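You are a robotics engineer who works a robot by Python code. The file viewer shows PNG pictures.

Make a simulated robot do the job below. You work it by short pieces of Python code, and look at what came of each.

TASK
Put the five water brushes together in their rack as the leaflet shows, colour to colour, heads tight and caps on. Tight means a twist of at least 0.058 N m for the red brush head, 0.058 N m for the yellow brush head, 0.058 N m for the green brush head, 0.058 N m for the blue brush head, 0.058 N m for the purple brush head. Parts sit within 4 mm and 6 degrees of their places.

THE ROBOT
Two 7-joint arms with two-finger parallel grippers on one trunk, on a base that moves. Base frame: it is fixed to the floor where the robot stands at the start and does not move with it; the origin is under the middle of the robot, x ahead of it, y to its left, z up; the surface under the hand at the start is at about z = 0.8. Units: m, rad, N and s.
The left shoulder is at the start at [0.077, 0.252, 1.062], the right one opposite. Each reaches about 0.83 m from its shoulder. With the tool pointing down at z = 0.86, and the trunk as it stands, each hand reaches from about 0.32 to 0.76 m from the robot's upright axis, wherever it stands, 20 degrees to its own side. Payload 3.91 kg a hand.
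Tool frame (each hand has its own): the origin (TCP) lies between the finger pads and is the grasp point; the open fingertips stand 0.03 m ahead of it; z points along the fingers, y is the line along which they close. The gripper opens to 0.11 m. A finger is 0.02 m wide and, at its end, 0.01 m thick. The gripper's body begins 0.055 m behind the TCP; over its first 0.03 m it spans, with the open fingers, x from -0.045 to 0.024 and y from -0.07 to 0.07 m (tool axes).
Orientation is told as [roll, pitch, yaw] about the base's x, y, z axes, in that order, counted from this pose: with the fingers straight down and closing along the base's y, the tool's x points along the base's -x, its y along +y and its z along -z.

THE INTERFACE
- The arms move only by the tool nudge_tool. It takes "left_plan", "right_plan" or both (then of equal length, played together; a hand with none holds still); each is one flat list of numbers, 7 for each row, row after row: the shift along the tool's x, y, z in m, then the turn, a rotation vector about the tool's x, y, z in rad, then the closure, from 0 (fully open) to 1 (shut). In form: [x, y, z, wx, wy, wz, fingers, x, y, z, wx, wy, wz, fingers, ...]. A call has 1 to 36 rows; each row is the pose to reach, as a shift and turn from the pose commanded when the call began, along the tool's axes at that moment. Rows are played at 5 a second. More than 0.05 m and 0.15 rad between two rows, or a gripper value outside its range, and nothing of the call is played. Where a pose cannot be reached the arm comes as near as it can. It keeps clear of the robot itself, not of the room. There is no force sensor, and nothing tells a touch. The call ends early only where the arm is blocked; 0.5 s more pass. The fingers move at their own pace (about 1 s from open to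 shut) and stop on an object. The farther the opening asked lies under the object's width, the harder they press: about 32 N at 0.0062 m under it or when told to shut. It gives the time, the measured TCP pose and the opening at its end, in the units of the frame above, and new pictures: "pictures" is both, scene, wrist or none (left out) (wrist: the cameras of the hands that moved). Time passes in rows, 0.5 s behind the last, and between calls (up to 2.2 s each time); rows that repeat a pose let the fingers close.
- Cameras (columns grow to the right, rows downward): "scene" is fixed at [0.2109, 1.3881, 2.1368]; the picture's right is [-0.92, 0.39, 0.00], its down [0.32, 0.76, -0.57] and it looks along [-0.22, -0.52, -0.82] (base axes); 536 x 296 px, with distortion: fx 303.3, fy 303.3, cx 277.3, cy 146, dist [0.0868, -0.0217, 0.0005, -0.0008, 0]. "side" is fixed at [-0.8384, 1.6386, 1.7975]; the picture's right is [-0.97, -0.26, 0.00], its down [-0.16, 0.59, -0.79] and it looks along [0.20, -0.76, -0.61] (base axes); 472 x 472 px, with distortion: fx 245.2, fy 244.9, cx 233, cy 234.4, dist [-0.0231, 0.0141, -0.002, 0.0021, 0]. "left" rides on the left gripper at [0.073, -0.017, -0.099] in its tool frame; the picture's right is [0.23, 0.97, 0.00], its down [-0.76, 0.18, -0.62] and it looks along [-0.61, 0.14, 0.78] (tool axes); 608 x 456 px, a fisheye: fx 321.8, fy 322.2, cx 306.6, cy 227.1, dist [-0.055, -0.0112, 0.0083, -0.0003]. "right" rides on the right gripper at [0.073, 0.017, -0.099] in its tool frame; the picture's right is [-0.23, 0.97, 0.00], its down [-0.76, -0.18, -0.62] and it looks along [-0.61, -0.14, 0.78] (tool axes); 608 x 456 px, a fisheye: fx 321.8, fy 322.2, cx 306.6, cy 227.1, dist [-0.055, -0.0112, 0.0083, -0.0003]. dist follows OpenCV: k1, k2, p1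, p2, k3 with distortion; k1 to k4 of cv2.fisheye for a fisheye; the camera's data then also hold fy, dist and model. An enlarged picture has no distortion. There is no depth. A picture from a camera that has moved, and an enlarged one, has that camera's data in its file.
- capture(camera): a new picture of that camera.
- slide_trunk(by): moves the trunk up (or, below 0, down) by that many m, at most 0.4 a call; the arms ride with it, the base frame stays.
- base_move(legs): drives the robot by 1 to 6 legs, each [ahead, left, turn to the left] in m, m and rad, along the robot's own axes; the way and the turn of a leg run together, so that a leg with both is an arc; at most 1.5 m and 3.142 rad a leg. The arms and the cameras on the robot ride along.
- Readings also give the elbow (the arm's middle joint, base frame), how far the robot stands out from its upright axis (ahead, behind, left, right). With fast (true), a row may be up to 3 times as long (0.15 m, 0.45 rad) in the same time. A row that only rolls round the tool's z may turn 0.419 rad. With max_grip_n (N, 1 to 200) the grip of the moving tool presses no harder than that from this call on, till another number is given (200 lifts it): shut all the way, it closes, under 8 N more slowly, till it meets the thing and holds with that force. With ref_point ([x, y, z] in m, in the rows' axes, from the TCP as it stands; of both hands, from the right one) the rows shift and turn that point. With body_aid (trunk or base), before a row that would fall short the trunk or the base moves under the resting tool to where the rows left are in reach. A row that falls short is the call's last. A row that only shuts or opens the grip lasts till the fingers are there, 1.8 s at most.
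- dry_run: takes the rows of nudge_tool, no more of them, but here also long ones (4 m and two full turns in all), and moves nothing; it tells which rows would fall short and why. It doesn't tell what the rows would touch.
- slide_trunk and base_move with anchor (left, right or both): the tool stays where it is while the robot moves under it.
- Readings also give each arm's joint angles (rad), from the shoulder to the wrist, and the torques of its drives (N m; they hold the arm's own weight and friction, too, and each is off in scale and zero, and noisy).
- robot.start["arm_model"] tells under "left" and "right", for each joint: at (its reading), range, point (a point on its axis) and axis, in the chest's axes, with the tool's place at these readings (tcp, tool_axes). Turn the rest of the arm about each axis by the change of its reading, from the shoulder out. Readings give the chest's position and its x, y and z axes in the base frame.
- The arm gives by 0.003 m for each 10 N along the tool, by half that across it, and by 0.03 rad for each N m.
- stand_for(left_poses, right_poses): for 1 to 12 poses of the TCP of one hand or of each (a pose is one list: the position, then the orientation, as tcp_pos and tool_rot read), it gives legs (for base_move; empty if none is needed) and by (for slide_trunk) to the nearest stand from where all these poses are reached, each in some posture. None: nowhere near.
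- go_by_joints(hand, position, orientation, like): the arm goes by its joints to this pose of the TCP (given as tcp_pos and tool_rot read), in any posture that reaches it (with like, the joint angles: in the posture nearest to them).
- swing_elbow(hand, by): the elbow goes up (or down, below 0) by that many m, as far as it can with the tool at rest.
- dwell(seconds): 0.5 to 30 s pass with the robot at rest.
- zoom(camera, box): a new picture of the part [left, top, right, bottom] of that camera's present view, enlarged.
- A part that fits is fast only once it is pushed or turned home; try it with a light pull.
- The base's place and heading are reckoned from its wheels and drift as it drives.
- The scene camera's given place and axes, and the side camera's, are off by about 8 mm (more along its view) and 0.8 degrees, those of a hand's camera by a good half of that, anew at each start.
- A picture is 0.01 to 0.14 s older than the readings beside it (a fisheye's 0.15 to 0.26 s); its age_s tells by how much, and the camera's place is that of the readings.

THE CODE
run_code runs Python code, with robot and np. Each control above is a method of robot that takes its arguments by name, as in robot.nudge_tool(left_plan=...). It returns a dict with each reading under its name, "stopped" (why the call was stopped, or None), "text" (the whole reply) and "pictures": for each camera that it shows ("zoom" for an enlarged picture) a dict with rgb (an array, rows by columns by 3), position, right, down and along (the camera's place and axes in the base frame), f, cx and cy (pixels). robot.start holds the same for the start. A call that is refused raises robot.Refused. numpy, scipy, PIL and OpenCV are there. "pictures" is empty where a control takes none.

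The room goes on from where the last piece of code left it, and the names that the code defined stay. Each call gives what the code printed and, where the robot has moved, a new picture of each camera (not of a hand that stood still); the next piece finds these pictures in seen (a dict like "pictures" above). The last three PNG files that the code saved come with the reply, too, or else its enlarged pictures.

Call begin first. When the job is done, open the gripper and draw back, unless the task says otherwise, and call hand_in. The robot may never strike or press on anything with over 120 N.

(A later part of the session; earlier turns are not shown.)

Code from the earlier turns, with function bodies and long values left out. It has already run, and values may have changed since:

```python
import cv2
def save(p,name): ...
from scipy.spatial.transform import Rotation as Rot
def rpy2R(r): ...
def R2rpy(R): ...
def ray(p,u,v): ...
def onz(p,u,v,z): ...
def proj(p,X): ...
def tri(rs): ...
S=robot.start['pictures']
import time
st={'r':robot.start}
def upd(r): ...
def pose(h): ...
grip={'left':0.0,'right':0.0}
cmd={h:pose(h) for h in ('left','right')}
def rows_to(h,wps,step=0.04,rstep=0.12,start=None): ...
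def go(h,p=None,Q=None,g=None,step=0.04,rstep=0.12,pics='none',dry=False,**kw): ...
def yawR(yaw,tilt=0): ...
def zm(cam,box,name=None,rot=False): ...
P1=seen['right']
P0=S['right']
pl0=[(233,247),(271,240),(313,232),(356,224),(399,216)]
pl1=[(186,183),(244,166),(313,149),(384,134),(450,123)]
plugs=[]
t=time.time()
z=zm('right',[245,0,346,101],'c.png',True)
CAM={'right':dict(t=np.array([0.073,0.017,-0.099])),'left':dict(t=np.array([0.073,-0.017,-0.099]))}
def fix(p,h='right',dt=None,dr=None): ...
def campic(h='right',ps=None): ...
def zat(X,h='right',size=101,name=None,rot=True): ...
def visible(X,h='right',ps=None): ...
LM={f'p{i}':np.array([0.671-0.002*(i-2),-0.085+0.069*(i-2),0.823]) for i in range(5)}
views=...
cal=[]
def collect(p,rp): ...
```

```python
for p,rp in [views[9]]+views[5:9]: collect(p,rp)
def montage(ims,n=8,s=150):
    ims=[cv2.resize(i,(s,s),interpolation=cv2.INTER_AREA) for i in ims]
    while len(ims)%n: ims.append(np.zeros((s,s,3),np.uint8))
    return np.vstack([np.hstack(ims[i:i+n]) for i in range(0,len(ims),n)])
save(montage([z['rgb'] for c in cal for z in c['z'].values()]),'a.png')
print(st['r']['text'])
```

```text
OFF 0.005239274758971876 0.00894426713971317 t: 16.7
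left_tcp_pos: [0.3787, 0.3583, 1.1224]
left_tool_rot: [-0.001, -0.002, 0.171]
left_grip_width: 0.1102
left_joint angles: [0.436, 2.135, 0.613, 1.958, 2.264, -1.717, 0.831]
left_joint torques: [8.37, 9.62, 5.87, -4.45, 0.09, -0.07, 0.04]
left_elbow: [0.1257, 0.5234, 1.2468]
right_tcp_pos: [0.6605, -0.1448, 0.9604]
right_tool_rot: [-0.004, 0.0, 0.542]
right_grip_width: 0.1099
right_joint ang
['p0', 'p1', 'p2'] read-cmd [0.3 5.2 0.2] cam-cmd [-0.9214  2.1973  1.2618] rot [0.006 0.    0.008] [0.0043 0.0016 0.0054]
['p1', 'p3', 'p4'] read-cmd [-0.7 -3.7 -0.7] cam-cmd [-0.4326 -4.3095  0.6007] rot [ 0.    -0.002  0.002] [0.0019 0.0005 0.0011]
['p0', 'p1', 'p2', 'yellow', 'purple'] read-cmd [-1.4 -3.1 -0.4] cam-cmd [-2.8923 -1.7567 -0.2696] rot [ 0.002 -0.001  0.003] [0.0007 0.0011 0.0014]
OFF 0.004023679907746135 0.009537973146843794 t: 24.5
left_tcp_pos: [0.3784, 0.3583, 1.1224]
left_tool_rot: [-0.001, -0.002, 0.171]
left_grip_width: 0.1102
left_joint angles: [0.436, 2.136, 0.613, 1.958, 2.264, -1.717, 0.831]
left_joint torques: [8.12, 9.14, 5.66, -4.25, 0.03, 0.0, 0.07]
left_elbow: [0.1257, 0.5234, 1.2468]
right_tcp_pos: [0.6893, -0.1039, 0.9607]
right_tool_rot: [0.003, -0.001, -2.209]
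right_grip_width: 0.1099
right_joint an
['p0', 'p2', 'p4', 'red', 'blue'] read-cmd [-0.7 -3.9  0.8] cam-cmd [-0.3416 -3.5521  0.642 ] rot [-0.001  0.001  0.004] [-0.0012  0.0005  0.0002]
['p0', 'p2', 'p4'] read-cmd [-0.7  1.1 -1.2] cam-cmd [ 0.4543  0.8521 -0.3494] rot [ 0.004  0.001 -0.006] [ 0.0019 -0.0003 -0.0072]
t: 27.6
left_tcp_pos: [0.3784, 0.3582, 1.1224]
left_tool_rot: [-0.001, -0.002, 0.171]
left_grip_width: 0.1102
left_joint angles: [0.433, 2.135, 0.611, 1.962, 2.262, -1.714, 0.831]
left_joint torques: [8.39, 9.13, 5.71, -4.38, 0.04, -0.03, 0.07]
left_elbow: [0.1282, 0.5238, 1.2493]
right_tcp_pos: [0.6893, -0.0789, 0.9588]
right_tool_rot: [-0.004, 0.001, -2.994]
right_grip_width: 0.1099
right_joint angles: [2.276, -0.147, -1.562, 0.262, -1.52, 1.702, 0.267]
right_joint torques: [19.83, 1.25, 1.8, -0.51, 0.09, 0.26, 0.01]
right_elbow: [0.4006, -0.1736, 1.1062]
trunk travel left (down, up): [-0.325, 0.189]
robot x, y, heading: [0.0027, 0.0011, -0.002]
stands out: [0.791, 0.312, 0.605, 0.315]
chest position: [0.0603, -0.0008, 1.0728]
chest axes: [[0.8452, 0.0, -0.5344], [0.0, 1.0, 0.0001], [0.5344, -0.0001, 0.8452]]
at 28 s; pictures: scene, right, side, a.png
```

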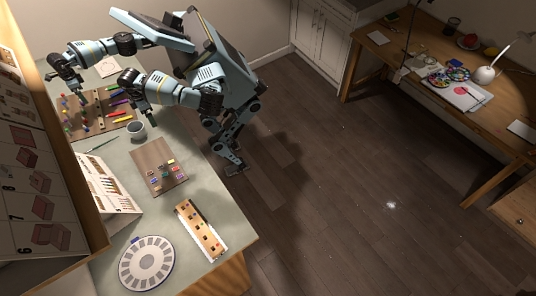

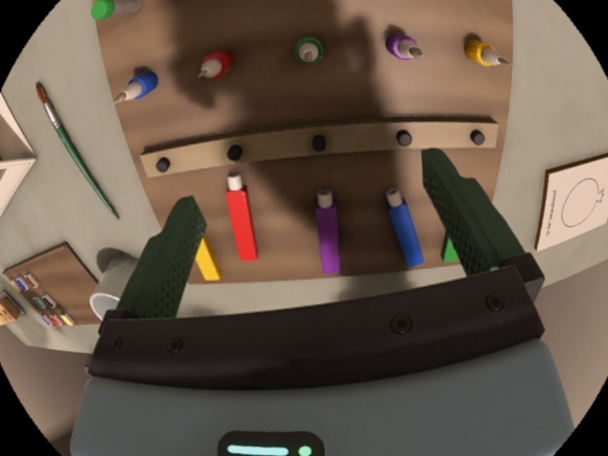

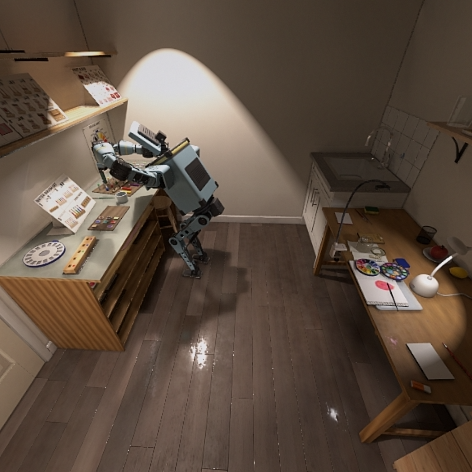

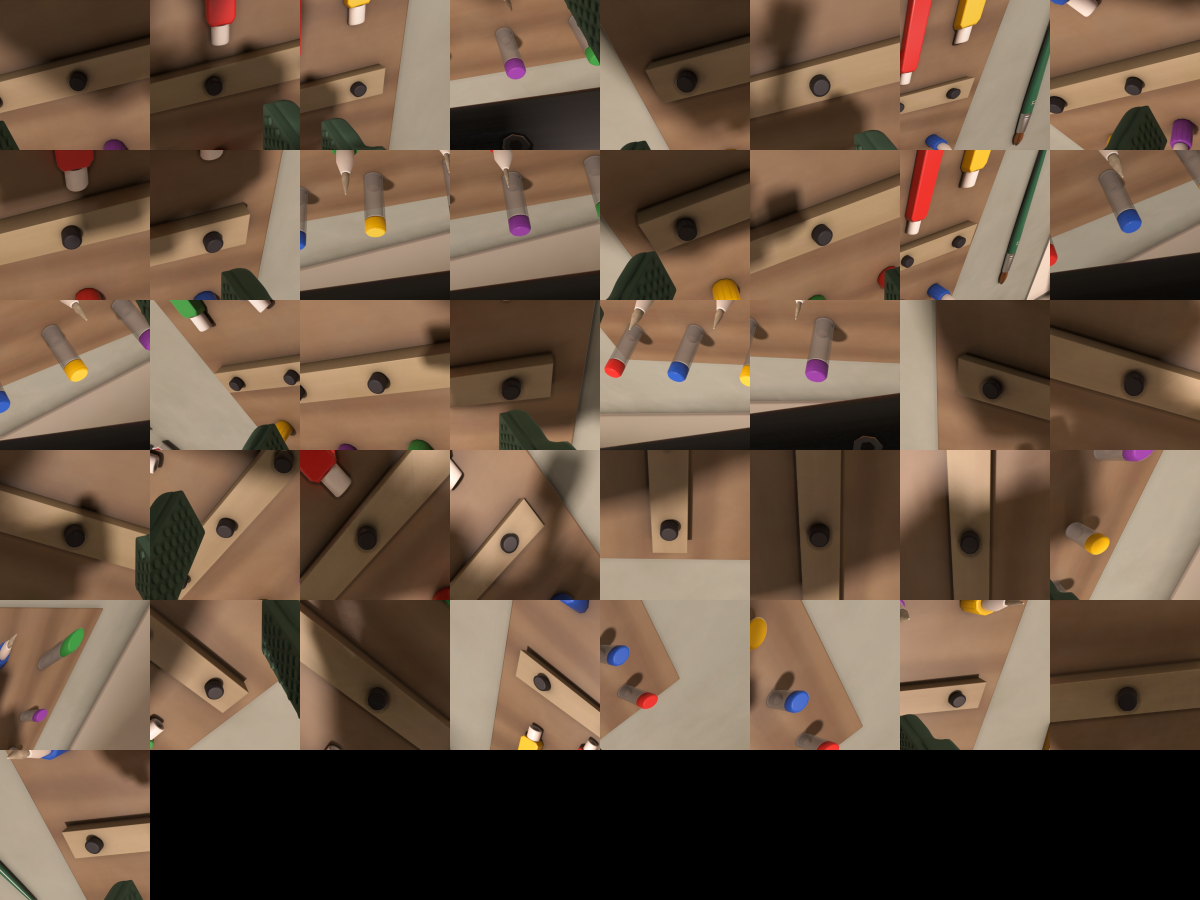

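```python
from scipy.optimize import least_squares, minimize
from scipy.ndimage import map_coordinates, gaussian_filter
def cyl_pts(C,r,h,ax=(0,0,1),n=48,r2=None):
    ax=np.array(ax,float); ax/=np.linalg.norm(ax); e1=np.cross(ax,[1,0,0.01] if abs(ax[0])<0.9 else [0,1,0]); e1/=np.linalg.norm(e1); e2=np.cross(ax,e1)
    a=np.linspace(0,2*np.pi,n,endpoint=False); ring=np.outer(np.cos(a),e1)+np.outer(np.sin(a),e2)
    return np.vstack([C+r*ring-ax*h/2,C+(r if r2 is None else r2)*ring+ax*h/2])
def outline(uv,n=90):
    H=cv2.convexHull(uv.astype(np.float32))[:,0].astype(float); H=np.vstack([H,H[:1]])
    s=np.r_[0,np.cumsum(np.linalg.norm(np.diff(H,axis=0),axis=1))]; t=np.linspace(0,s[-1],n,endpoint=False)
    P=np.stack([np.interp(t,s,H[:,0]),np.interp(t,s,H[:,1])],1)
    T=np.roll(P,-1,0)-np.roll(P,1,0); N=np.stack([T[:,1],-T[:,0]],1); N/=np.linalg.norm(N,axis=1)[:,None]
    if np.mean(np.sum(N*(P-P.mean(0)),1))<0: N=-N
    return P,N
def samp(I,P): return map_coordinates(I,[P[...,1],P[...,0]],order=1,mode='nearest')
def fit2d(I,uv,R=90,d=2.0,cap=0.35):
    """I: high inside the thing. returns shift"""
    P,N=outline(uv); c=P.mean(0)
    I2=gaussian_filter(I,2.0)
    g=np.arange(-R,R+1,2.); G=np.stack(np.meshgrid(g,g),-1).reshape(-1,2)
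    sc=np.clip(samp(I2,G[:,None]+P-3*N)-samp(I2,G[:,None]+P+3*N),-cap,cap).mean(1)
    s0=G[np.argmax(sc)]; I1=gaussian_filter(I,1.0)
    def f(x):
        Q=c+(P-c)*(1+x[2]/100)+x[:2]
        return -np.tanh((samp(I1,Q-d*N)-samp(I1,Q+d*N))/cap).mean()
    res=minimize(f,np.r_[s0,0],method='Nelder-Mead',options=dict(initial_simplex=np.r_[s0,0]+np.vstack([np.zeros(3),np.diag([1.5,1.5,3])]),xatol=0.02,fatol=1e-5))
    x=res.x
    return x[:2],x[2],-res.fun,c+(P-c)*(1+x[2]/100)+x[:2]
def darkI(z): return -np.log(z['rgb'][...,0].astype(float)+z['rgb'][...,1]+10)
HUE=dict(red=0,yellow=44,green=125,blue=224,purple=288)
def colI(z,c):
    hsv=cv2.cvtColor(cv2.GaussianBlur(z['rgb'],(0,0),0.7).astype(np.float32)/255,cv2.COLOR_RGB2HSV)
    dh=(hsv[...,0]-HUE[c]+180)%360-180
    w={'red':9,'yellow':10}.get(c,35)
    return hsv[...,1]*np.exp(-(dh/w)**4)
def draw(z,Ps,col=(0,255,255),im=None):
    im=z['rgb'].copy() if im is None else im
    for P in Ps: cv2.polylines(im,[np.round(np.array(P)*16).astype(np.int32)],True,col,1,cv2.LINE_AA,4)
    return im
def crop(im,c,s=150):
    return cv2.getRectSubPix(im,(s,s),(float(c[0]),float(c[1])))
obs=[];ims=[]
for i,c in enumerate(cal):
    for k,z in c['z'].items():
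        isp=k[1].isdigit()
        uv=proj(z,cyl_pts(LM[k],0.0059,0.0075) if isp else cyl_pts(LM[k],0.0086,0.0125))
        s,scl,sc,P=fit2d(darkI(z) if isp else colI(z,k),uv)
        u=proj(z,LM[k])+s; obs.append((i,k,u,z)); ims.append(crop(draw(z,[P]),u))
        print(i,k,s.round(1),round(scl,1),round(sc,2),end=' | ')
save(montage(ims),'a.png')
```

```text
0 p1 [0.6 0.4] -0.9 0.94 | 0 p3 [-2.4  3.7] 0.1 0.93 | 0 p4 [-1.3  4.4] 0.7 1.0 | 0 purple [ -2.5 -10.2] -9.2 0.77 | 1 p0 [ -0.  -16.5] -1.0 0.9 | 1 p2 [  0.4 -13. ] 1.5 0.99 | 1 p4 [ 3.7 -5.7] 2.6 0.99 | 2 p1 [-11.8  11.4] 0.9 0.97 | 2 p3 [-15.8  16.1] 1.3 0.97 | 2 p4 [-12.3  14.7] 0.7 0.96 | 2 yellow [-7.1  9.6] -7.9 0.83 | 2 purple [-11.5   7.4] -9.2 0.73 | 3 p0 [15.9  0.3] -1.2 0.92 | 3 p2 [12.6  2.3] 1.0 0.99 | 3 p4 [9.5 1.5] 1.7 0.99 | 3 blue [21.9 -1.2] -9.6 0.77 | 3 yellow [25.7 -7.4] -7.2 0.83 | 4 p0 [-9.4  4.9] 0.0 0.99 | 4 p2 [-22.7  11.1] 0.3 0.95 | 4 p4 [-29.7  15.6] -1.4 0.93 | 4 blue [-21.4   5.1] -10.7 0.78 | 4 purple [-32.4  -0.9] -10.2 0.74 | 5 p0 [ 8.6 -4. ] -0.7 0.87 | 5 p1 [10.3 -3.9] 0.1 0.83 | 5 p2 [11.9 -1.9] 0.8 0.91 | 6 p1 [-18.5  16.6] 0.5 0.97 | 6 p3 [-26.9  27.5] -0.9 0.87 | 6 p4 [-21.8  24.6] 2.0 0.97 | 7 p0 [-30.7  11.9] 0.3 0.97 | 7 p1 [-34.5  17.9] -1.0 0.86 | 7 p2 [-32.8  22.3] -1.4 0.87 | 7 yellow [-39.8  12.2] -9.2 0.88 | 7 purple [-28.1  10.7] -12.2 0.86 | 8 p0 [-18.7  43. ] -0.8 0.96 | 8 p2 [-8.6 57.7] -3.3 0.86 | 8 p4 [10.1 49.8] -4.0 0.95 | 8 red [-21.6  33. ] -11.9 0.93 | 8 blue [-34.6  55.6] -13.8 0.84 | 9 p0 [-0.3 45.6] -0.7 0.97 | 9 p2 [16.9 64.4] -2.7 0.87 | 9 p4 [29.6 43.7] -2.2 0.97 |
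at 28 s; pictures: a.png
```

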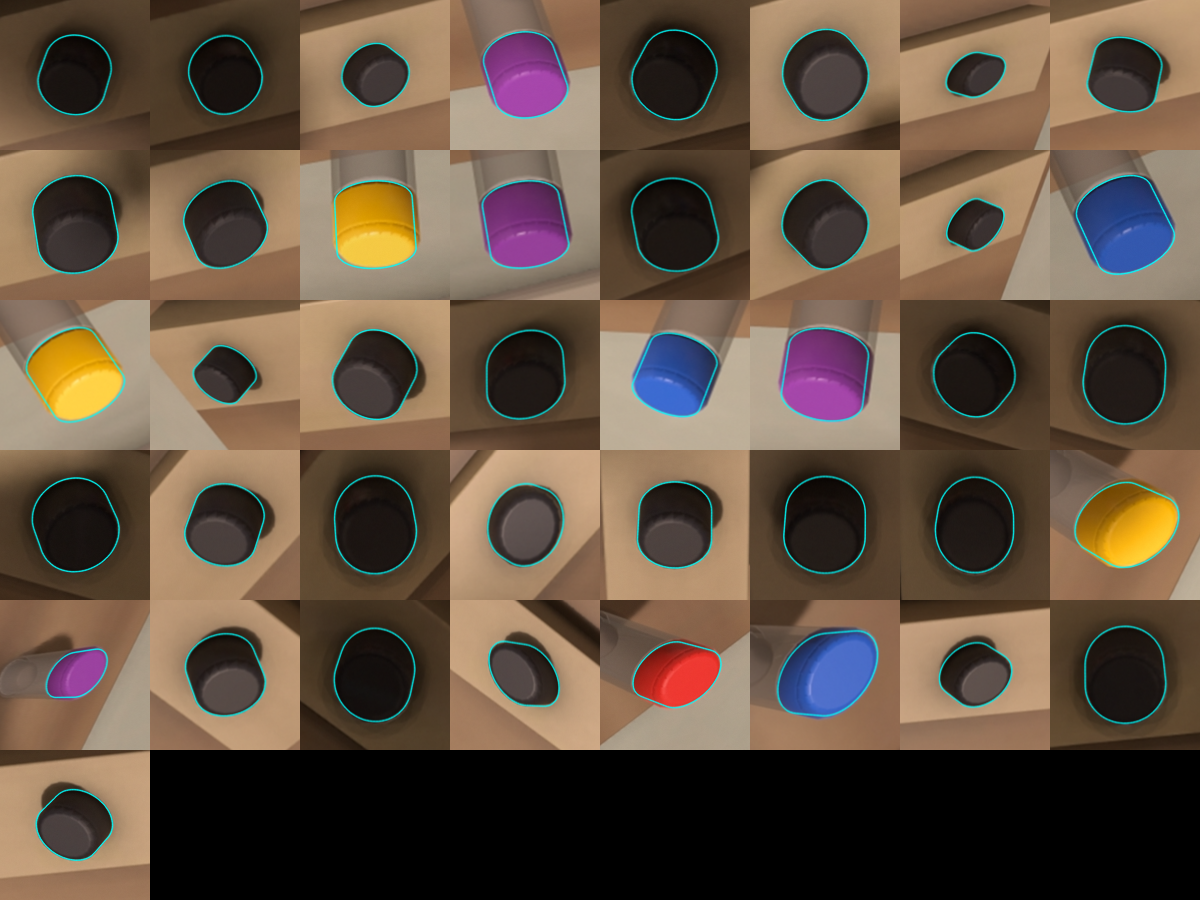

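```python
keys=sorted(set(o[1] for o in obs))
def pin(z,pos,M,X):
    c=(X-pos)@M; return np.array([z['f']*c[0]/c[2]+z['cx'],z['f']*c[1]/c[2]+z['cy']]),c[2]
def solve(src,free=None):
    def res(x,rep=False):
        dt,dr=x[:3],x[3:6]; L={k:x[6+3*j:9+3*j] for j,k in enumerate(keys)}; out=[]
        E=x[6+3*len(keys):].reshape(-1,6) if free else None
        for i,k,u,z in obs:
            pt,Q={'pic':(z['tcp'],z['Q']),'read':cal[i]['read'],'cmd':cal[i]['cmd'],'avg':((z['tcp']+cal[i]['read'][0])/2,Rot.from_matrix([z['Q'],cal[i]['read'][1]]).mean().as_matrix())}[src]
            if free: pt=pt+E[i,:3]; Q=Rot.from_rotvec(E[i,3:]).as_matrix()@Q
            pos=pt+Q@(CAM['right']['t0']+dt); M=Q@CAM['right']['R0']@Rot.from_rotvec(dr).as_matrix()
            uv,dep=pin(z,pos,M,L[k]); out+=list((uv-u)*dep/z['f']*1000/(0.12 if free else 1)*(1 if k[1].isdigit() else 0.4))
        if free: out+=list((E[:,:3]/free[0]).ravel())+list((E[:,3:]/free[1]).ravel())
        return np.array(out)
    x0=np.r_[np.zeros(6),np.concatenate([LM[k] for k in keys]),np.zeros(6*len(cal) if free else 0)]
    s=least_squares(res,x0,x_scale=0.001); cov=np.linalg.pinv(s.jac.T@s.jac)*np.sum(s.fun**2)/(len(s.fun)-len(x0))
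    print(src,'rms',np.sqrt(np.mean(s.fun[:2*len(obs)]**2)).round(3),'dt',s.x[:3]*1000,'dr',s.x[3:6],'sd',np.sqrt(np.diag(cov))[:6]*1000)
    return s
for src in ('pic','read','cmd','avg'): s=solve(src)
for src in ('pic','read','avg'):
    s=solve(src,(0.0007,0.0015)); print((s.x[6+3*len(keys):].reshape(-1,6)*1000).std(0))
for j,k in enumerate(keys): print(k,s.x[6+3*j:9+3*j])
print(np.array([z['Q'].T@(z['raw']['position']-c['read'][0]) for c in cal for z in list(c['z'].values())[:1]]))
print([ (z['raw']['position']) for z in cal[3]['z'].values()])
```

```text
pic rms 0.51 dt [1.1837 2.7572 1.2757] dr [-0.0007 -0.0141  0.0053] sd [1.0471 0.9126 1.5609 4.1572 3.2627 2.9746]
read rms 0.536 dt [4.1918 0.4262 2.7718] dr [-0.0037 -0.0033 -0.0033] sd [1.0968 0.9545 1.6426 4.3314 3.3968 3.102 ]
cmd rms 1.214 dt [ 5.9817 -0.4237 -5.2249] dr [-0.0072  0.0069 -0.0076] sd [2.4979 2.1927 3.7127 9.6321 7.6668 6.8256]
avg rms 0.322 dt [2.6729 1.5881 2.0291] dr [-0.0022 -0.0087  0.001 ] sd [0.6595 0.5744 0.9854 2.6116 2.0489 1.8696]
pic rms 0.206 dt [2.0718 2.1517 0.3511] dr [-0.0029 -0.0094 -0.0007] sd [0.551  0.4425 1.8566 1.2706 2.0104 2.1119]
[0.5801 0.4642 0.6605 0.473  0.4779 0.7188]
read rms 0.204 dt [3.3991 0.9011 2.4438] dr [-0.001  -0.0045 -0.0056] sd [0.4921 0.3954 1.6638 1.137  1.7974 1.8904]
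[0.3842 0.6731 0.4557 0.6397 0.2512 0.2971]
avg rms 0.174 dt [2.7368 1.5255 1.3942] dr [-0.002  -0.007  -0.0032] sd [0.3745 0.3008 1.264  0.8645 1.3671 1.4371]
[0.2915 0.3394 0.4919 0.3783 0.2398 0.3433]
blue [ 0.8159 -0.1491  0.8565]
p0 [ 0.6697 -0.2202  0.8275]
p1 [ 0.6679 -0.153   0.8275]
p2 [ 0.6662 -0.0857  0.8274]
p3 [ 0.6642 -0.0185  0.8278]
p4 [0.6625 0.0488 0.8278]
purple [ 0.8121 -0.0147  0.8569]
red [-6.021  15.9097 20.8974]
yellow [ 0.8143 -0.0819  0.8564]
[[ 0.0727  0.0188 -0.0989]
 [ 0.0743  0.0155 -0.0981]
 [ 0.0742  0.0161 -0.0992]
 [ 0.0723  0.0168 -0.0991]
 [ 0.0722  0.0147 -0.0982]
 [ 0.075   0.0156 -0.0998]
 [ 0.0718  0.0171 -0.1001]
 [ 0.0741  0.0164 -0.0989]
 [ 0.0729  0.0176 -0.0986]
 [ 0.0735  0.0179 -0.0997]]
[array([ 0.5277, -0.1901,  1.0328]), array([ 0.5277, -0.1901,  1.0328]), array([ 0.5277, -0.1901,  1.0328]), array([ 0.5277, -0.1901,  1.0328]), array([ 0.5277, -0.1901,  1.0328])]
at 28 s; pictures: none, as the robot has not moved
```

```python
Rs=[];ts=[]
for c in cal:
    z=list(c['z'].values())[0]['raw']; M=np.stack([z['right'],z['down'],z['along']],1)
    Rs.append(c['read'][1].T@M); ts.append(c['read'][1].T@(z['position']-c['read'][0]))
Rm=Rot.from_matrix(Rs).mean().as_matrix(); print(Rm,np.mean(ts,0))
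CAM['right']['R0']=Rm; CAM['right']['t0']=np.array([0.0731,0.0169,-0.099])
obs=[(i,k,u,fix(z)) for i,k,u,z in obs if k!='red']; keys=sorted(set(o[1] for o in obs))
s=solve('avg',(0.00045,0.0008))
CAM['right']['dt']=s.x[:3].copy(); CAM['right']['dr']=s.x[3:6].copy()
for j,k in enumerate(keys): LM[k]=s.x[6+3*j:9+3*j].copy()
def go(h,p=None,Q=None,g=None,step=0.04,rstep=0.12,pics='none',dry=False,hold=0,**kw):
    if g is None: g=grip[h]
    rows,end=rows_to(h,[(p,Q,g)],step,rstep); rows+=[rows[-1]]*hold
    flat=[float(x) for r in rows for x in r]
    if dry: return robot.dry_run(**{h+'_plan':flat})['text']
    r=upd(robot.nudge_tool(**{h+'_plan':flat},pictures=pics,**kw)); grip[h]=g
    pm,Qm=pose(h)
    e=np.linalg.norm(pm-end[0]); er=np.linalg.norm(Rot.from_matrix(Qm.T@end[1]).as_rotvec())
    if e>0.009 or er>0.05 or r.get('stopped'): print('OFF',e,er,r['text'][:200],'...',r['text'][-300:]); cmd[h]=(pm,Qm)
    else: cmd[h]=end
    return r
r=go('right',[0.55,-0.1,1.0],rpy2R([0,0,-1.5]))
r=go('right',[0.50,-0.15,1.0],rpy2R([0,0,0]))
zo=fix(zm('right',[160,110,460,330],'a.png'))
r=go('right',g=1.0); print(r['right_grip_width'])
zc=fix(zm('right',[240,140,380,280],'b.png'))
r=go('right',g=1-0.02/0.11); print(r['right_grip_width'])
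zh=fix(zm('right',[240,140,380,280],'c.png'))
```

```text
[[-0.2275 -0.7612 -0.6073]
 [ 0.9738 -0.1775 -0.1423]
 [ 0.0006 -0.6237  0.7816]] [ 0.0732  0.0165 -0.0991]
avg rms 0.27 dt [2.4088 1.7947 1.6821] dr [-0.0026 -0.0076 -0.0017] sd [0.3744 0.3246 1.179  0.9603 1.4706 1.5465]
0.0
0.0201
at 36 s; pictures: scene, right, side, a.png, b.png, c.png
```

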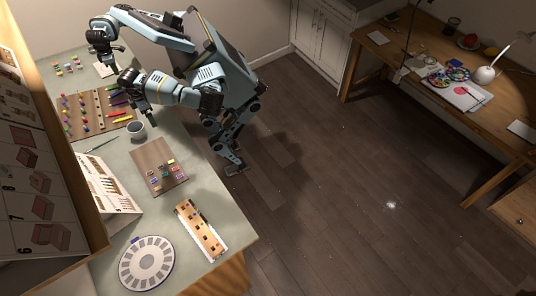

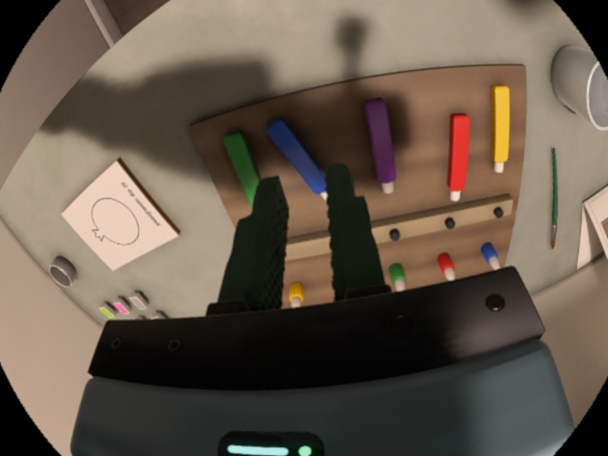

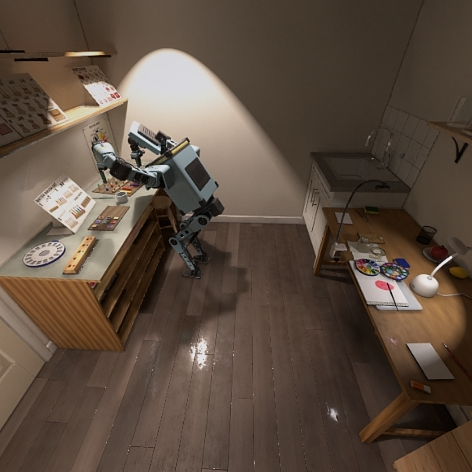

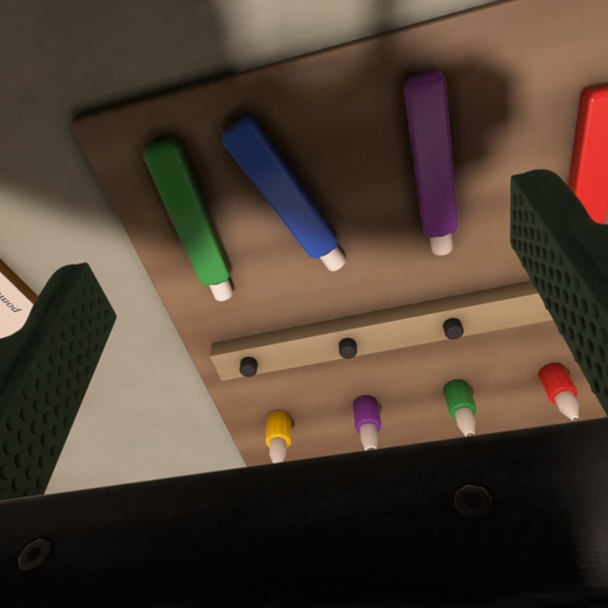

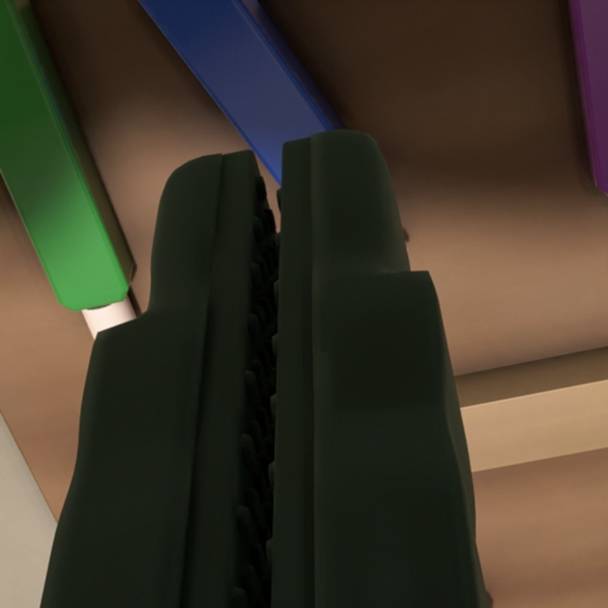

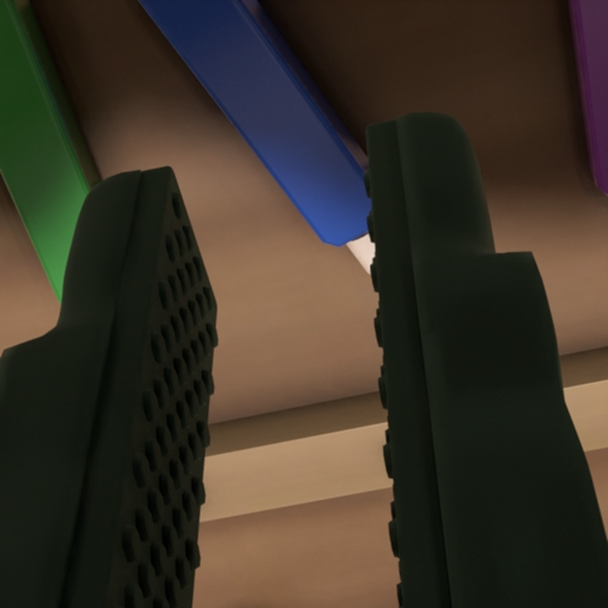

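```python
def toolpic(p,h='right'):
    c=CAM[h]; M=c['R0']@Rot.from_rotvec(c['dr']).as_matrix(); q=dict(p)
    q.update(position=c['t0']+c['dt'],right=M[:,0],down=M[:,1],along=M[:,2]); return q
def fing(obs_,sgn):
    rs=[]
    for z,u,w in obs_:
        o,d=ray(toolpic(z),*u); rs.append((o-np.array([0,sgn*w/2,0]),d))
    return tri(rs)
print('neg near',fing([(zo,(87,263),0.11),(zc,(252,150),0),(zh,(171,166),0.0201)],-1))
print('neg far',fing([(zo,(116,317),0.11),(zh,(217,308),0.0201)],-1))
print('pos near',fing([(zo,(511,177),0.11),(zc,(283,143),0),(zh,(366,125),0.0201)],1))
print('pos step',fing([(zc,(429,271),0),(zh,(531,252),0.0201)],1))
print('neg step',fing([(zc,(99,332),0),(zh,(3,351),0.0201)],-1))
```

```text
neg near (array([ 0.0074, -0.0022,  0.0316]), [0.0001, 0.0004, 0.0005])
neg far (array([-0.0105, -0.0012,  0.0293]), [0.0001, 0.0001])
pos near (array([0.0071, 0.0005, 0.0318]), [0.0004, 0.0004, 0.0005])
pos step (array([0.0007, 0.0144, 0.012 ]), [0.0, 0.0])
neg step (array([ 0.0039, -0.0183,  0.0076]), [0.0, 0.0])
at 36 s; pictures: none, as the robot has not moved
```

```python
r=go('right',[0.45,-0.2,1.08],rpy2R([0,0,0]),g=0.0)
z1=zm('side',[130,160,250,300],'a.png')
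z2=zm('scene',[150,70,280,200],'b.png')
z3=zm('scene',[160,185,270,280],'c.png')
print(st['r']['text'])
```

```text
t: 36.7
left_tcp_pos: [0.3799, 0.3584, 1.1214]
left_tool_rot: [-0.001, -0.002, 0.171]
left_grip_width: 0.1102
left_joint angles: [0.435, 2.135, 0.606, 1.963, 2.262, -1.709, 0.829]
left_joint torques: [8.49, 9.63, 5.8, -4.49, 0.03, -0.08, 0.08]
left_elbow: [0.1261, 0.5245, 1.254]
right_tcp_pos: [0.4496, -0.2025, 1.0789]
right_tool_rot: [0.004, -0.004, 0.006]
right_grip_width: 0.11
right_joint angles: [2.536, 0.768, -1.438, 1.873, -1.161, 1.861, -1.963]
right_joint torques: [11.76, -1.67, 7.78, -2.43, 0.24, 0.35, 0.07]
right_elbow: [0.3176, -0.464, 1.1677]
right joints allow a turn about the tool's z of: [5.061, -1.047]
trunk travel left (down, up): [-0.325, 0.189]
robot x, y, heading: [0.0027, 0.0011, -0.002]
stands out: [0.498, 0.312, 0.605, 0.53]
chest position: [0.0605, 0.0008, 1.0725]
chest axes: [[0.8456, 0.0001, -0.5338], [0.0, 1.0, 0.0001], [0.5338, 0.0, 0.8456]]
at 37 s; pictures: scene, right, side, a.png, b.png, c.png
```

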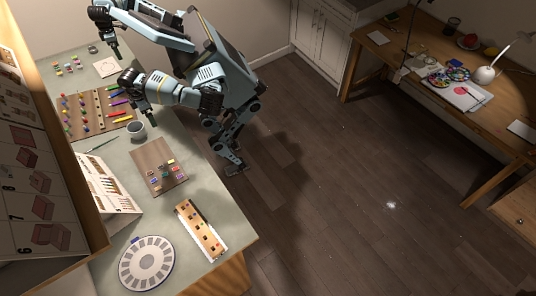

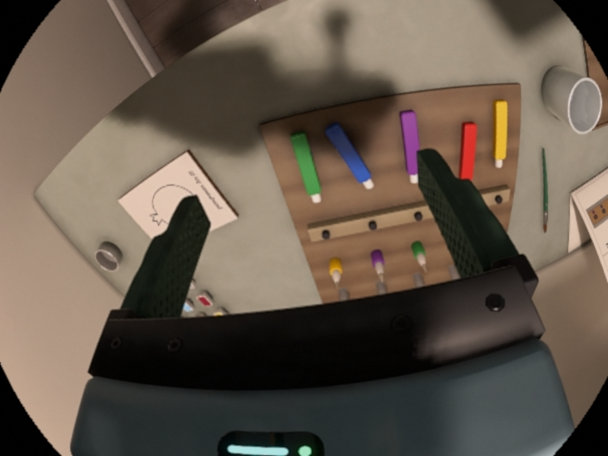

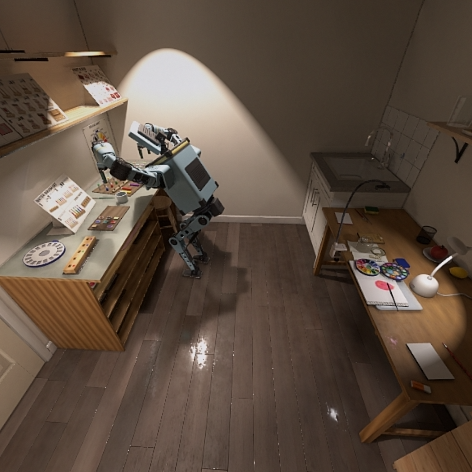

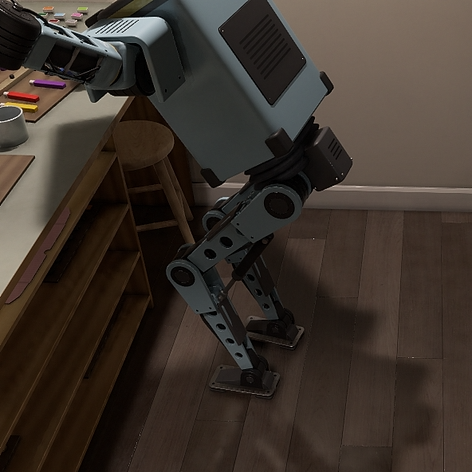

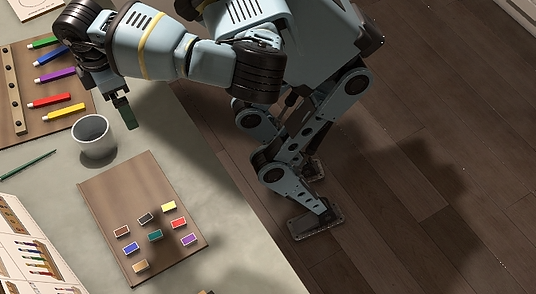

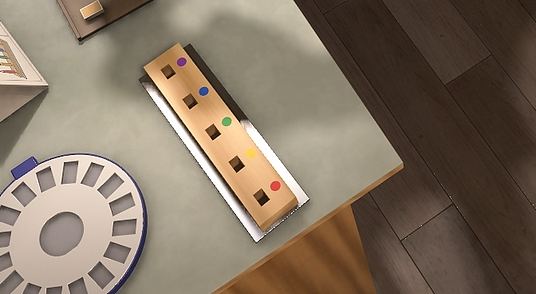

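```python
print('knee',tri([ray(z1,181,274),ray(z2,272,175)]))
print('toe',onz(z1,209,385,0.0),onz(z2,292,240,0.0))
print('stool top',[onz(z1,u,v,0.46) for u,v in [(174,141),(143,165),(143,121)]],'foot',onz(z1,193,246,0))
print('cabinet foot',onz(z1,153,305,0),onz(z1,80,470,0))
R_=fix(seen['right']); 
E=[onz(R_,u,v,0.8) for u,v in [(103,110),(155,76),(225,31),(285,2)]]; print(E)
E2=[onz(z2,u,v,0.8) for u,v in [(168,84),(305,290)]]+[onz(z3,403,165,0.8),onz(z3,295,0,0.8)]; print(E2)
print('holes',[onz(z3,u,v,0.84) for u,v in [(168,71),(262,198)]])
print('mat',[onz(R_,u,v,0.806) for u,v in [(261,124),(520,84)]])
print('head', robot.start['text'][:10])
```

```text
knee (array([0.1248, 0.1242, 0.3868]), [0.0057, 0.0057])
toe [0.0806 0.1519 0.    ] [0.1239 0.1476 0.    ]
stool top [array([ 0.3948, -0.4173,  0.46  ]), array([ 0.4216, -0.2594,  0.46  ]), array([ 0.5543, -0.5117,  0.46  ])] foot [ 0.4174 -0.4577  0.    ]
cabinet foot [ 0.407  -0.1295  0.    ] [0.2856 0.5212 0.    ]
[array([ 0.3996, -0.4844,  0.8   ]), array([ 0.3893, -0.3841,  0.8   ]), array([ 0.3677, -0.2797,  0.8   ]), array([ 0.3529, -0.2051,  0.8   ])]
[array([0.3118, 0.0483, 0.8   ]), array([0.1677, 0.7374, 0.8   ]), array([0.1175, 0.961 , 0.8   ]), array([0.1795, 0.652 , 0.8   ])]
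holes [array([0.3846, 0.7121, 0.84  ]), array([0.3106, 0.9412, 0.84  ])]
mat [array([ 0.4945, -0.2702,  0.806 ]), array([0.4858, 0.0853, 0.806 ])]
head t: 0.0
lef
at 37 s; pictures: none, as the robot has not moved
```

```python
print('floor seen at',[onz(S['side'],u,v,0) for u,v in [(0,420),(0,470),(100,470),(236,470)]])
def base(): return np.array(st['r']['robot x, y, heading'])
def Rz(a): return Rot.from_rotvec([0,0,a]).as_matrix()
def resync():
    for h in cmd: cmd[h]=pose(h)
def rob(p):
    b=base(); return Rz(b[2])@np.array(p,float)+np.array([b[0],b[1],0])
def robR(rp): return Rz(base()[2])@rpy2R(rp)
def drive(x,y,th,turn_first=True):
    b=base(); dth=th-b[2]; d=np.array([x-b[0],y-b[1],0])
    l=Rz(-(th if turn_first else b[2]))@d
    legs=[[float(l[0]),float(l[1]),0.]]
    if abs(dth)>0.004: legs=[[0.,0.,float(dth)]]+legs if turn_first else legs+[[0.,0.,float(dth)]]
    r=upd(robot.base_move(legs=legs)); resync(); print('base',base(),'t',r['t'])
    return r
r=go('left',[0.33,0.30,1.10],yawR(10,0))
r=go('right',[0.40,-0.2,1.08],yawR(0,0))
r=drive(-0.24,0.794,np.radians(18)); print(r['text'])
```

```text
floor seen at [array([0.6542, 1.5442, 0.    ]), array([0.4343, 1.707 , 0.    ]), array([-0.0814,  1.5796,  0.    ]), array([-0.7873,  1.3925,  0.    ])]
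base [-0.2459  0.8011  0.302 ] t 47.2
t: 47.2
left_tcp_pos: [-0.0211, 1.1849, 1.101]
left_tool_rot: [0.0, -0.002, 0.474]
left_grip_width: 0.1102
left_joint angles: [0.497, 2.164, 0.644, 2.204, 2.363, -1.597, 1.038]
left_joint torques: [6.61, 8.07, 4.78, -4.94, 0.02, -0.03, 0.08]
left_elbow: [-0.2935, 1.331, 1.2603]
right_tcp_pos: [0.1959, 0.7277, 1.08]
right_tool_rot: [0.004, -0.003, 0.308]
right_grip_width: 0.11
right_joint angles: [2.574, 0.826, -1.41, 2.039, -1.072, 1.847, -1.84]
right_joint torques: [10.86, -2.1, 6.76, -3.34, 0.06, 0.26, -0.06]
right_elbow: [0.1819, 0.4352, 1.1717]
trunk travel left (down, up): [-0.325, 0.19]
robot x, y, heading: [-0.2459, 0.8011, 0.302]
stands out: [0.445, 0.312, 0.596, 0.545]
chest position: [-0.1894, 0.8198, 1.0728]
chest axes: [[0.8071, 0.252, -0.5339], [-0.2977, 0.9547, 0.0005], [0.5098, 0.1585, 0.8456]]
at 47 s; pictures: scene, right, left, side
```

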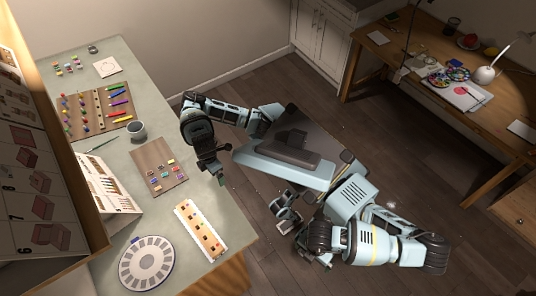

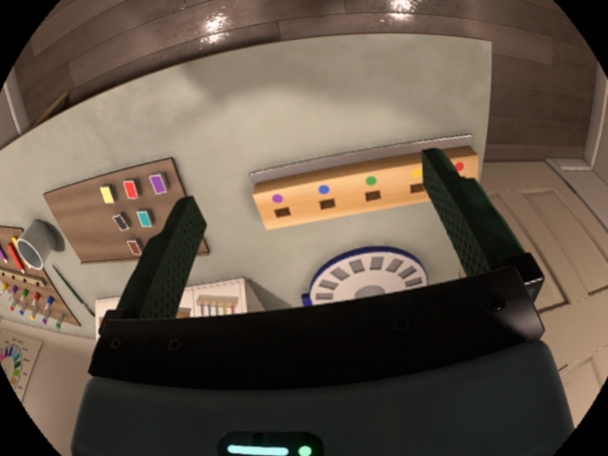

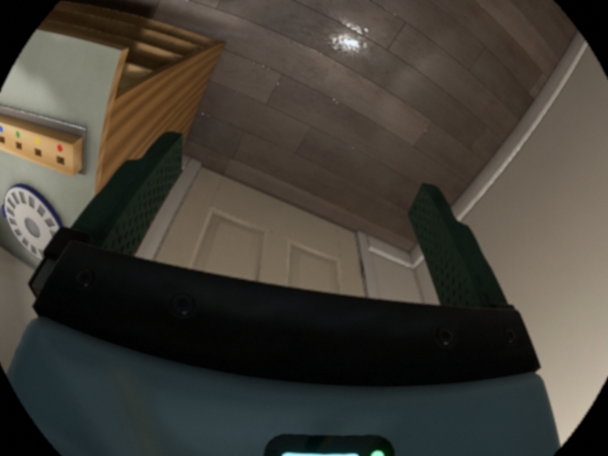

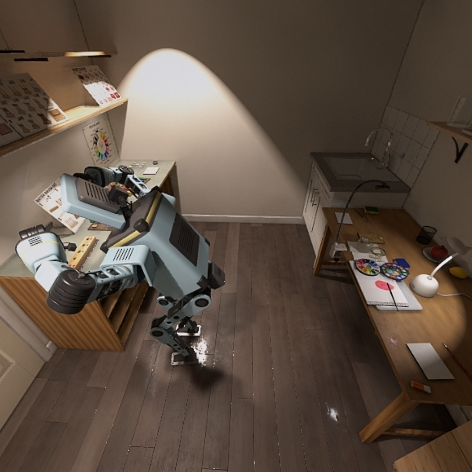

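```python
PB=fix(seen['right'])
D0={c:onz(PB,u,v,0.84) for c,(u,v) in dict(purple=(277,198),blue=(324,189),green=(371,181),yellow=(417,173),red=(459,166)).items()}
print(D0)
yb=base()[2]
r=go('right',D0['green']+Rz(yb)@np.array([0.0,0,0.12]),robR([0,0,0]),hold=2)
za=zat(D0['green'],size=330,name='a.png'); zb=zat(D0['green'],size=101,name='b.png')
```

```text
{'purple': array([0.3453, 0.7025, 0.84  ]), 'blue': array([0.3274, 0.7603, 0.84  ]), 'green': array([0.3103, 0.8172, 0.84  ]), 'yellow': array([0.2919, 0.8745, 0.84  ]), 'red': array([0.2734, 0.9311, 0.84  ])}
at 49 s; pictures: scene, right, side, a.png, b.png
```

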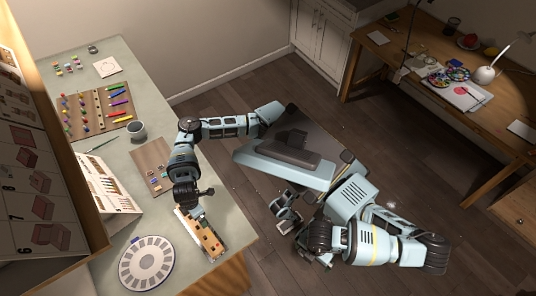

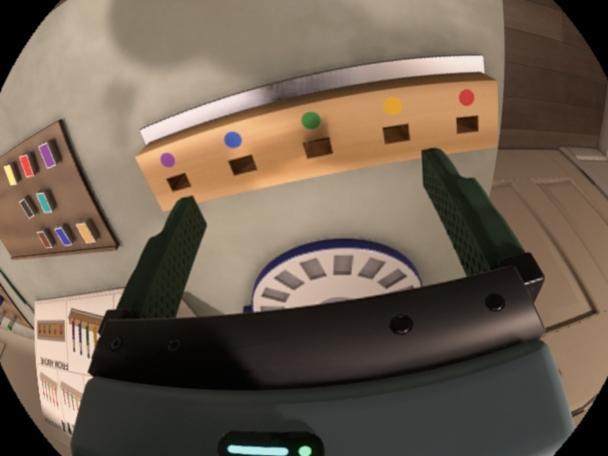

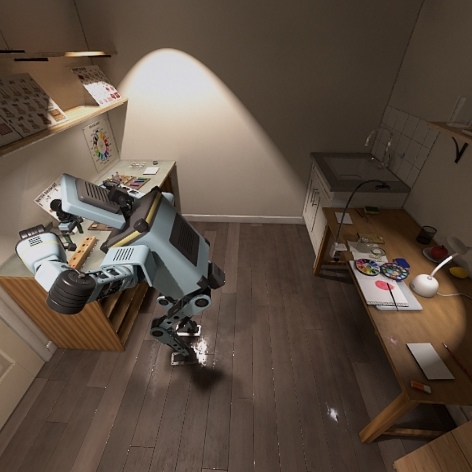

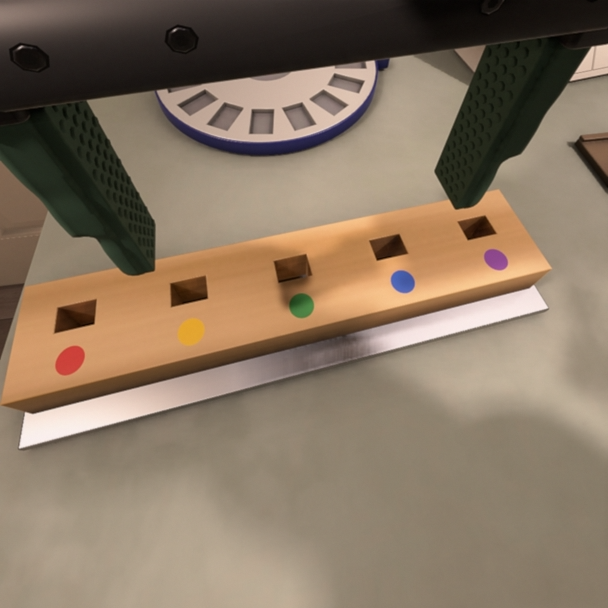

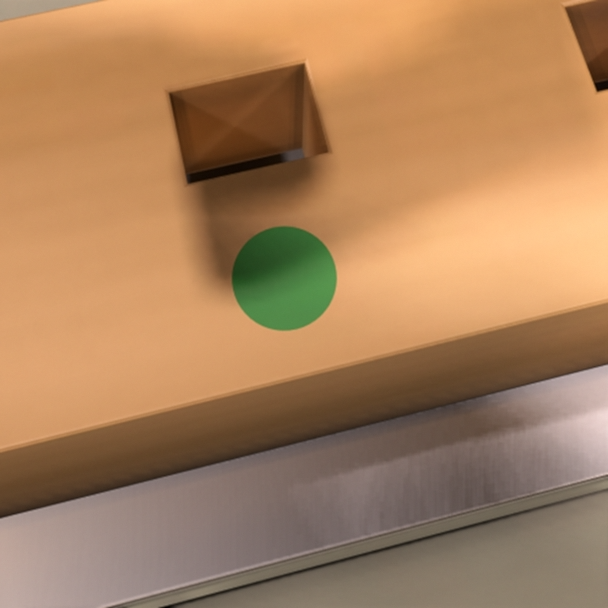

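```python
COL=['purple','blue','green','yellow','red']
yk=np.arctan2(*(D0['red']-D0['purple'])[[1,0]])-np.pi/2; print(np.degrees(yk))
K=dict(o=D0['green']+Rz(yk)@np.array([0.023,0,0]),yaw=yk)
def kp(p): return K['o']+Rz(K['yaw'])@np.array(p,float)
def kR(Q): return Rz(K['yaw'])@Q
def Qins(t):
    t=np.radians(t); return np.array([[np.sin(t),0,np.cos(t)],[0,-1,0],[np.cos(t),0,-np.sin(t)]])
cal2=[]
def collect2(p,Q,n=3):
    r=go('right',kp(p),kR(Q),hold=3)
    vis=[i for i in range(5) if visible(kp([-0.023,0.06*(i-2),0]))]
    use=list(dict.fromkeys([vis[0],vis[len(vis)//2],vis[-1]])) if n==3 else vis
    zs={i:zat(kp([-0.012,0.06*(i-2),0])) for i in use}
    cal2.append(dict(cmd=cmd['right'],read=pose('right'),z=zs))
    print(use,'read-cmd',(pose('right')[0]-cmd['right'][0])*1000,r['right_joint angles'])
V2=[([0.02,0,0.12],rpy2R([0,0,0])),([0.02,-0.06,0.11],rpy2R([0.35,0,0])),([0.02,0.06,0.11],rpy2R([-0.3,-0.1,0])),([-0.04,0.0,0.11],rpy2R([0,-0.4,0])),
    ([0.0,0.03,0.13],rpy2R([0,0,-0.8])),([-0.01,0.0,0.13],rpy2R([0,0,-1.57])),([-0.03,0.0,0.13],rpy2R([0,0,-2.4])),([-0.04,0.0,0.12],rpy2R([0,0,-3.1])),([-0.02,0,0.13],Qins(55)),([-0.0,0,0.13],Qins(30))]
for p,Q in V2[:5]: collect2(p,Q,5 if len(cal2)==0 else 3)
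```

```text
17.47717526357251
[0, 1, 2, 3, 4] read-cmd [-1.4102  0.8013 -0.4   ] [2.304, 0.497, -1.564, 1.452, -1.433, 1.674, -2.176]
[0, 2, 4] read-cmd [-2.6297  1.5315 -1.6   ] [2.189, 0.764, -1.452, 1.522, -1.295, 1.485, -2.377]
[0, 2, 4] read-cmd [-1.0906  2.4711 -0.4   ] [2.367, 0.223, -1.707, 1.365, -1.555, 1.765, -2.025]
[0, 2, 4] read-cmd [-0.08    0.0209 -0.2   ] [2.361, 0.695, -1.632, 2.037, -1.77, 1.477, -1.787]
[1, 2, 3] read-cmd [0.0764 1.6927 0.1   ] [2.323, 0.452, -1.569, 1.499, -1.403, 1.672, -1.292]
at 57 s; pictures: scene, right, side, 143_zoom.png, 144_zoom.png, 145_zoom.png
```

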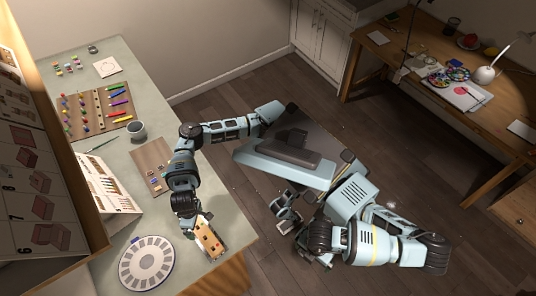

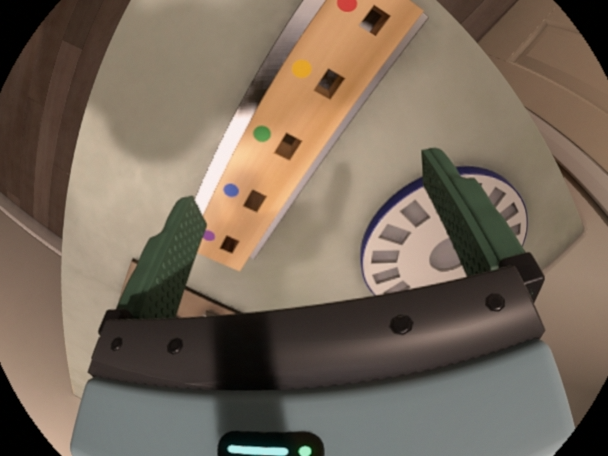

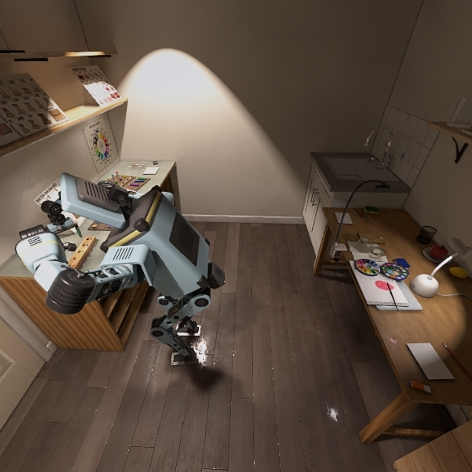

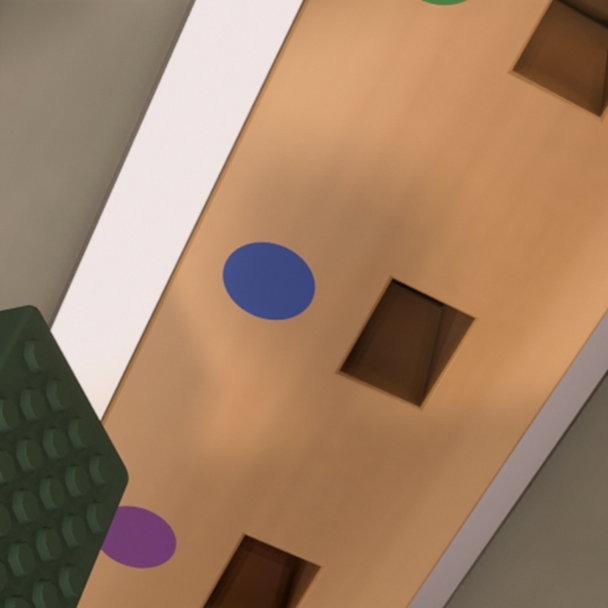

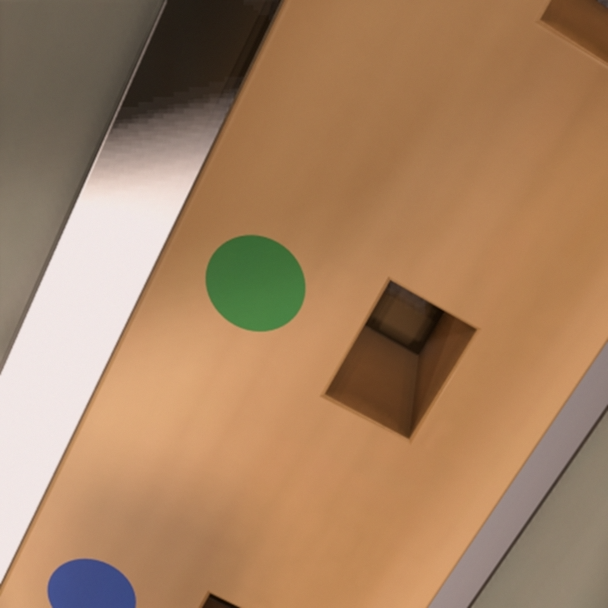

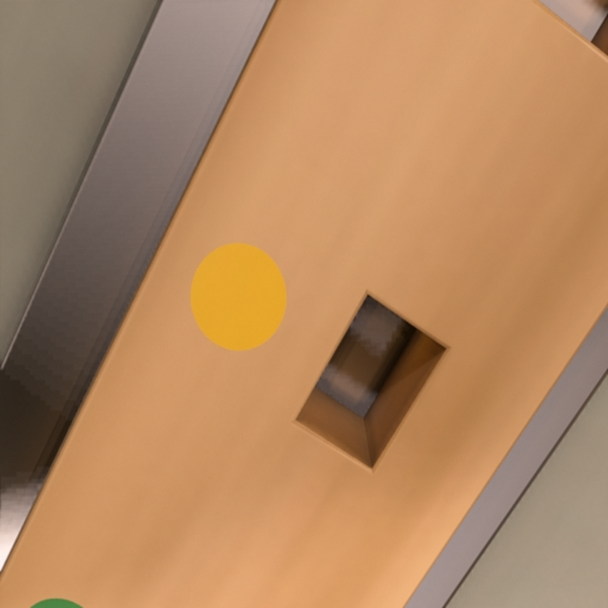

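```python
for p,Q in V2[5:8]: collect2(p,Q)
print(go('right',kp(V2[9][0]),kR(V2[9][1]),dry=True))
print(st['r']['text'])
save(montage([z['rgb'] for c in cal2 for z in c['z'].values()]),'a.png')
```

```text
[0, 2, 3] read-cmd [-0.1951  1.6111 -1.2   ] [2.353, 0.545, -1.611, 1.583, -1.381, 1.646, -0.536]
[1, 3, 4] read-cmd [-0.0183  2.1176  0.1   ] [2.41, 0.578, -1.66, 1.674, -1.333, 1.611, 0.347]
[0, 2, 4] read-cmd [-0.18    1.9209  0.    ] [2.421, 0.593, -1.695, 1.728, -1.33, 1.573, 1.072]
every row is in reach
t: 63.2
left_tcp_pos: [-0.0208, 1.1842, 1.1008]
left_tool_rot: [0.0, -0.001, 0.477]
left_grip_width: 0.1102
left_joint angles: [0.494, 2.162, 0.646, 2.206, 2.36, -1.597, 1.04]
left_joint torques: [6.62, 7.96, 4.85, -4.98, 0.04, 0.0, 0.06]
left_elbow: [-0.2887, 1.3297, 1.2603]
right_tcp_pos: [0.2939, 0.814, 0.96]
right_tool_rot: [0.003, 0.0, -2.792]
right_grip_width: 0.11
right_joint angles: [2.421, 0.593, -1.695, 1.728, -1.33, 1.573, 1.072]
right_joint torques: [14.58, -0.94, 7.85, -1.75, 0.04, 0.34, -0.13]
right_elbow: [0.2185, 0.5126, 1.1394]
right joints allow a turn about the tool's z of: [1.92, -4.014]
trunk travel left (down, up): [-0.329, 0.185]
robot x, y, heading: [-0.2459, 0.8012, 0.302]
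stands out: [0.62, 0.311, 0.597, 0.482]
chest position: [-0.1899, 0.8202, 1.0742]
chest axes: [[0.8077, 0.2519, -0.533], [-0.2978, 0.9546, 0.0], [0.5089, 0.1587, 0.8461]]
at 63 s; pictures: scene, right, side, a.png
```

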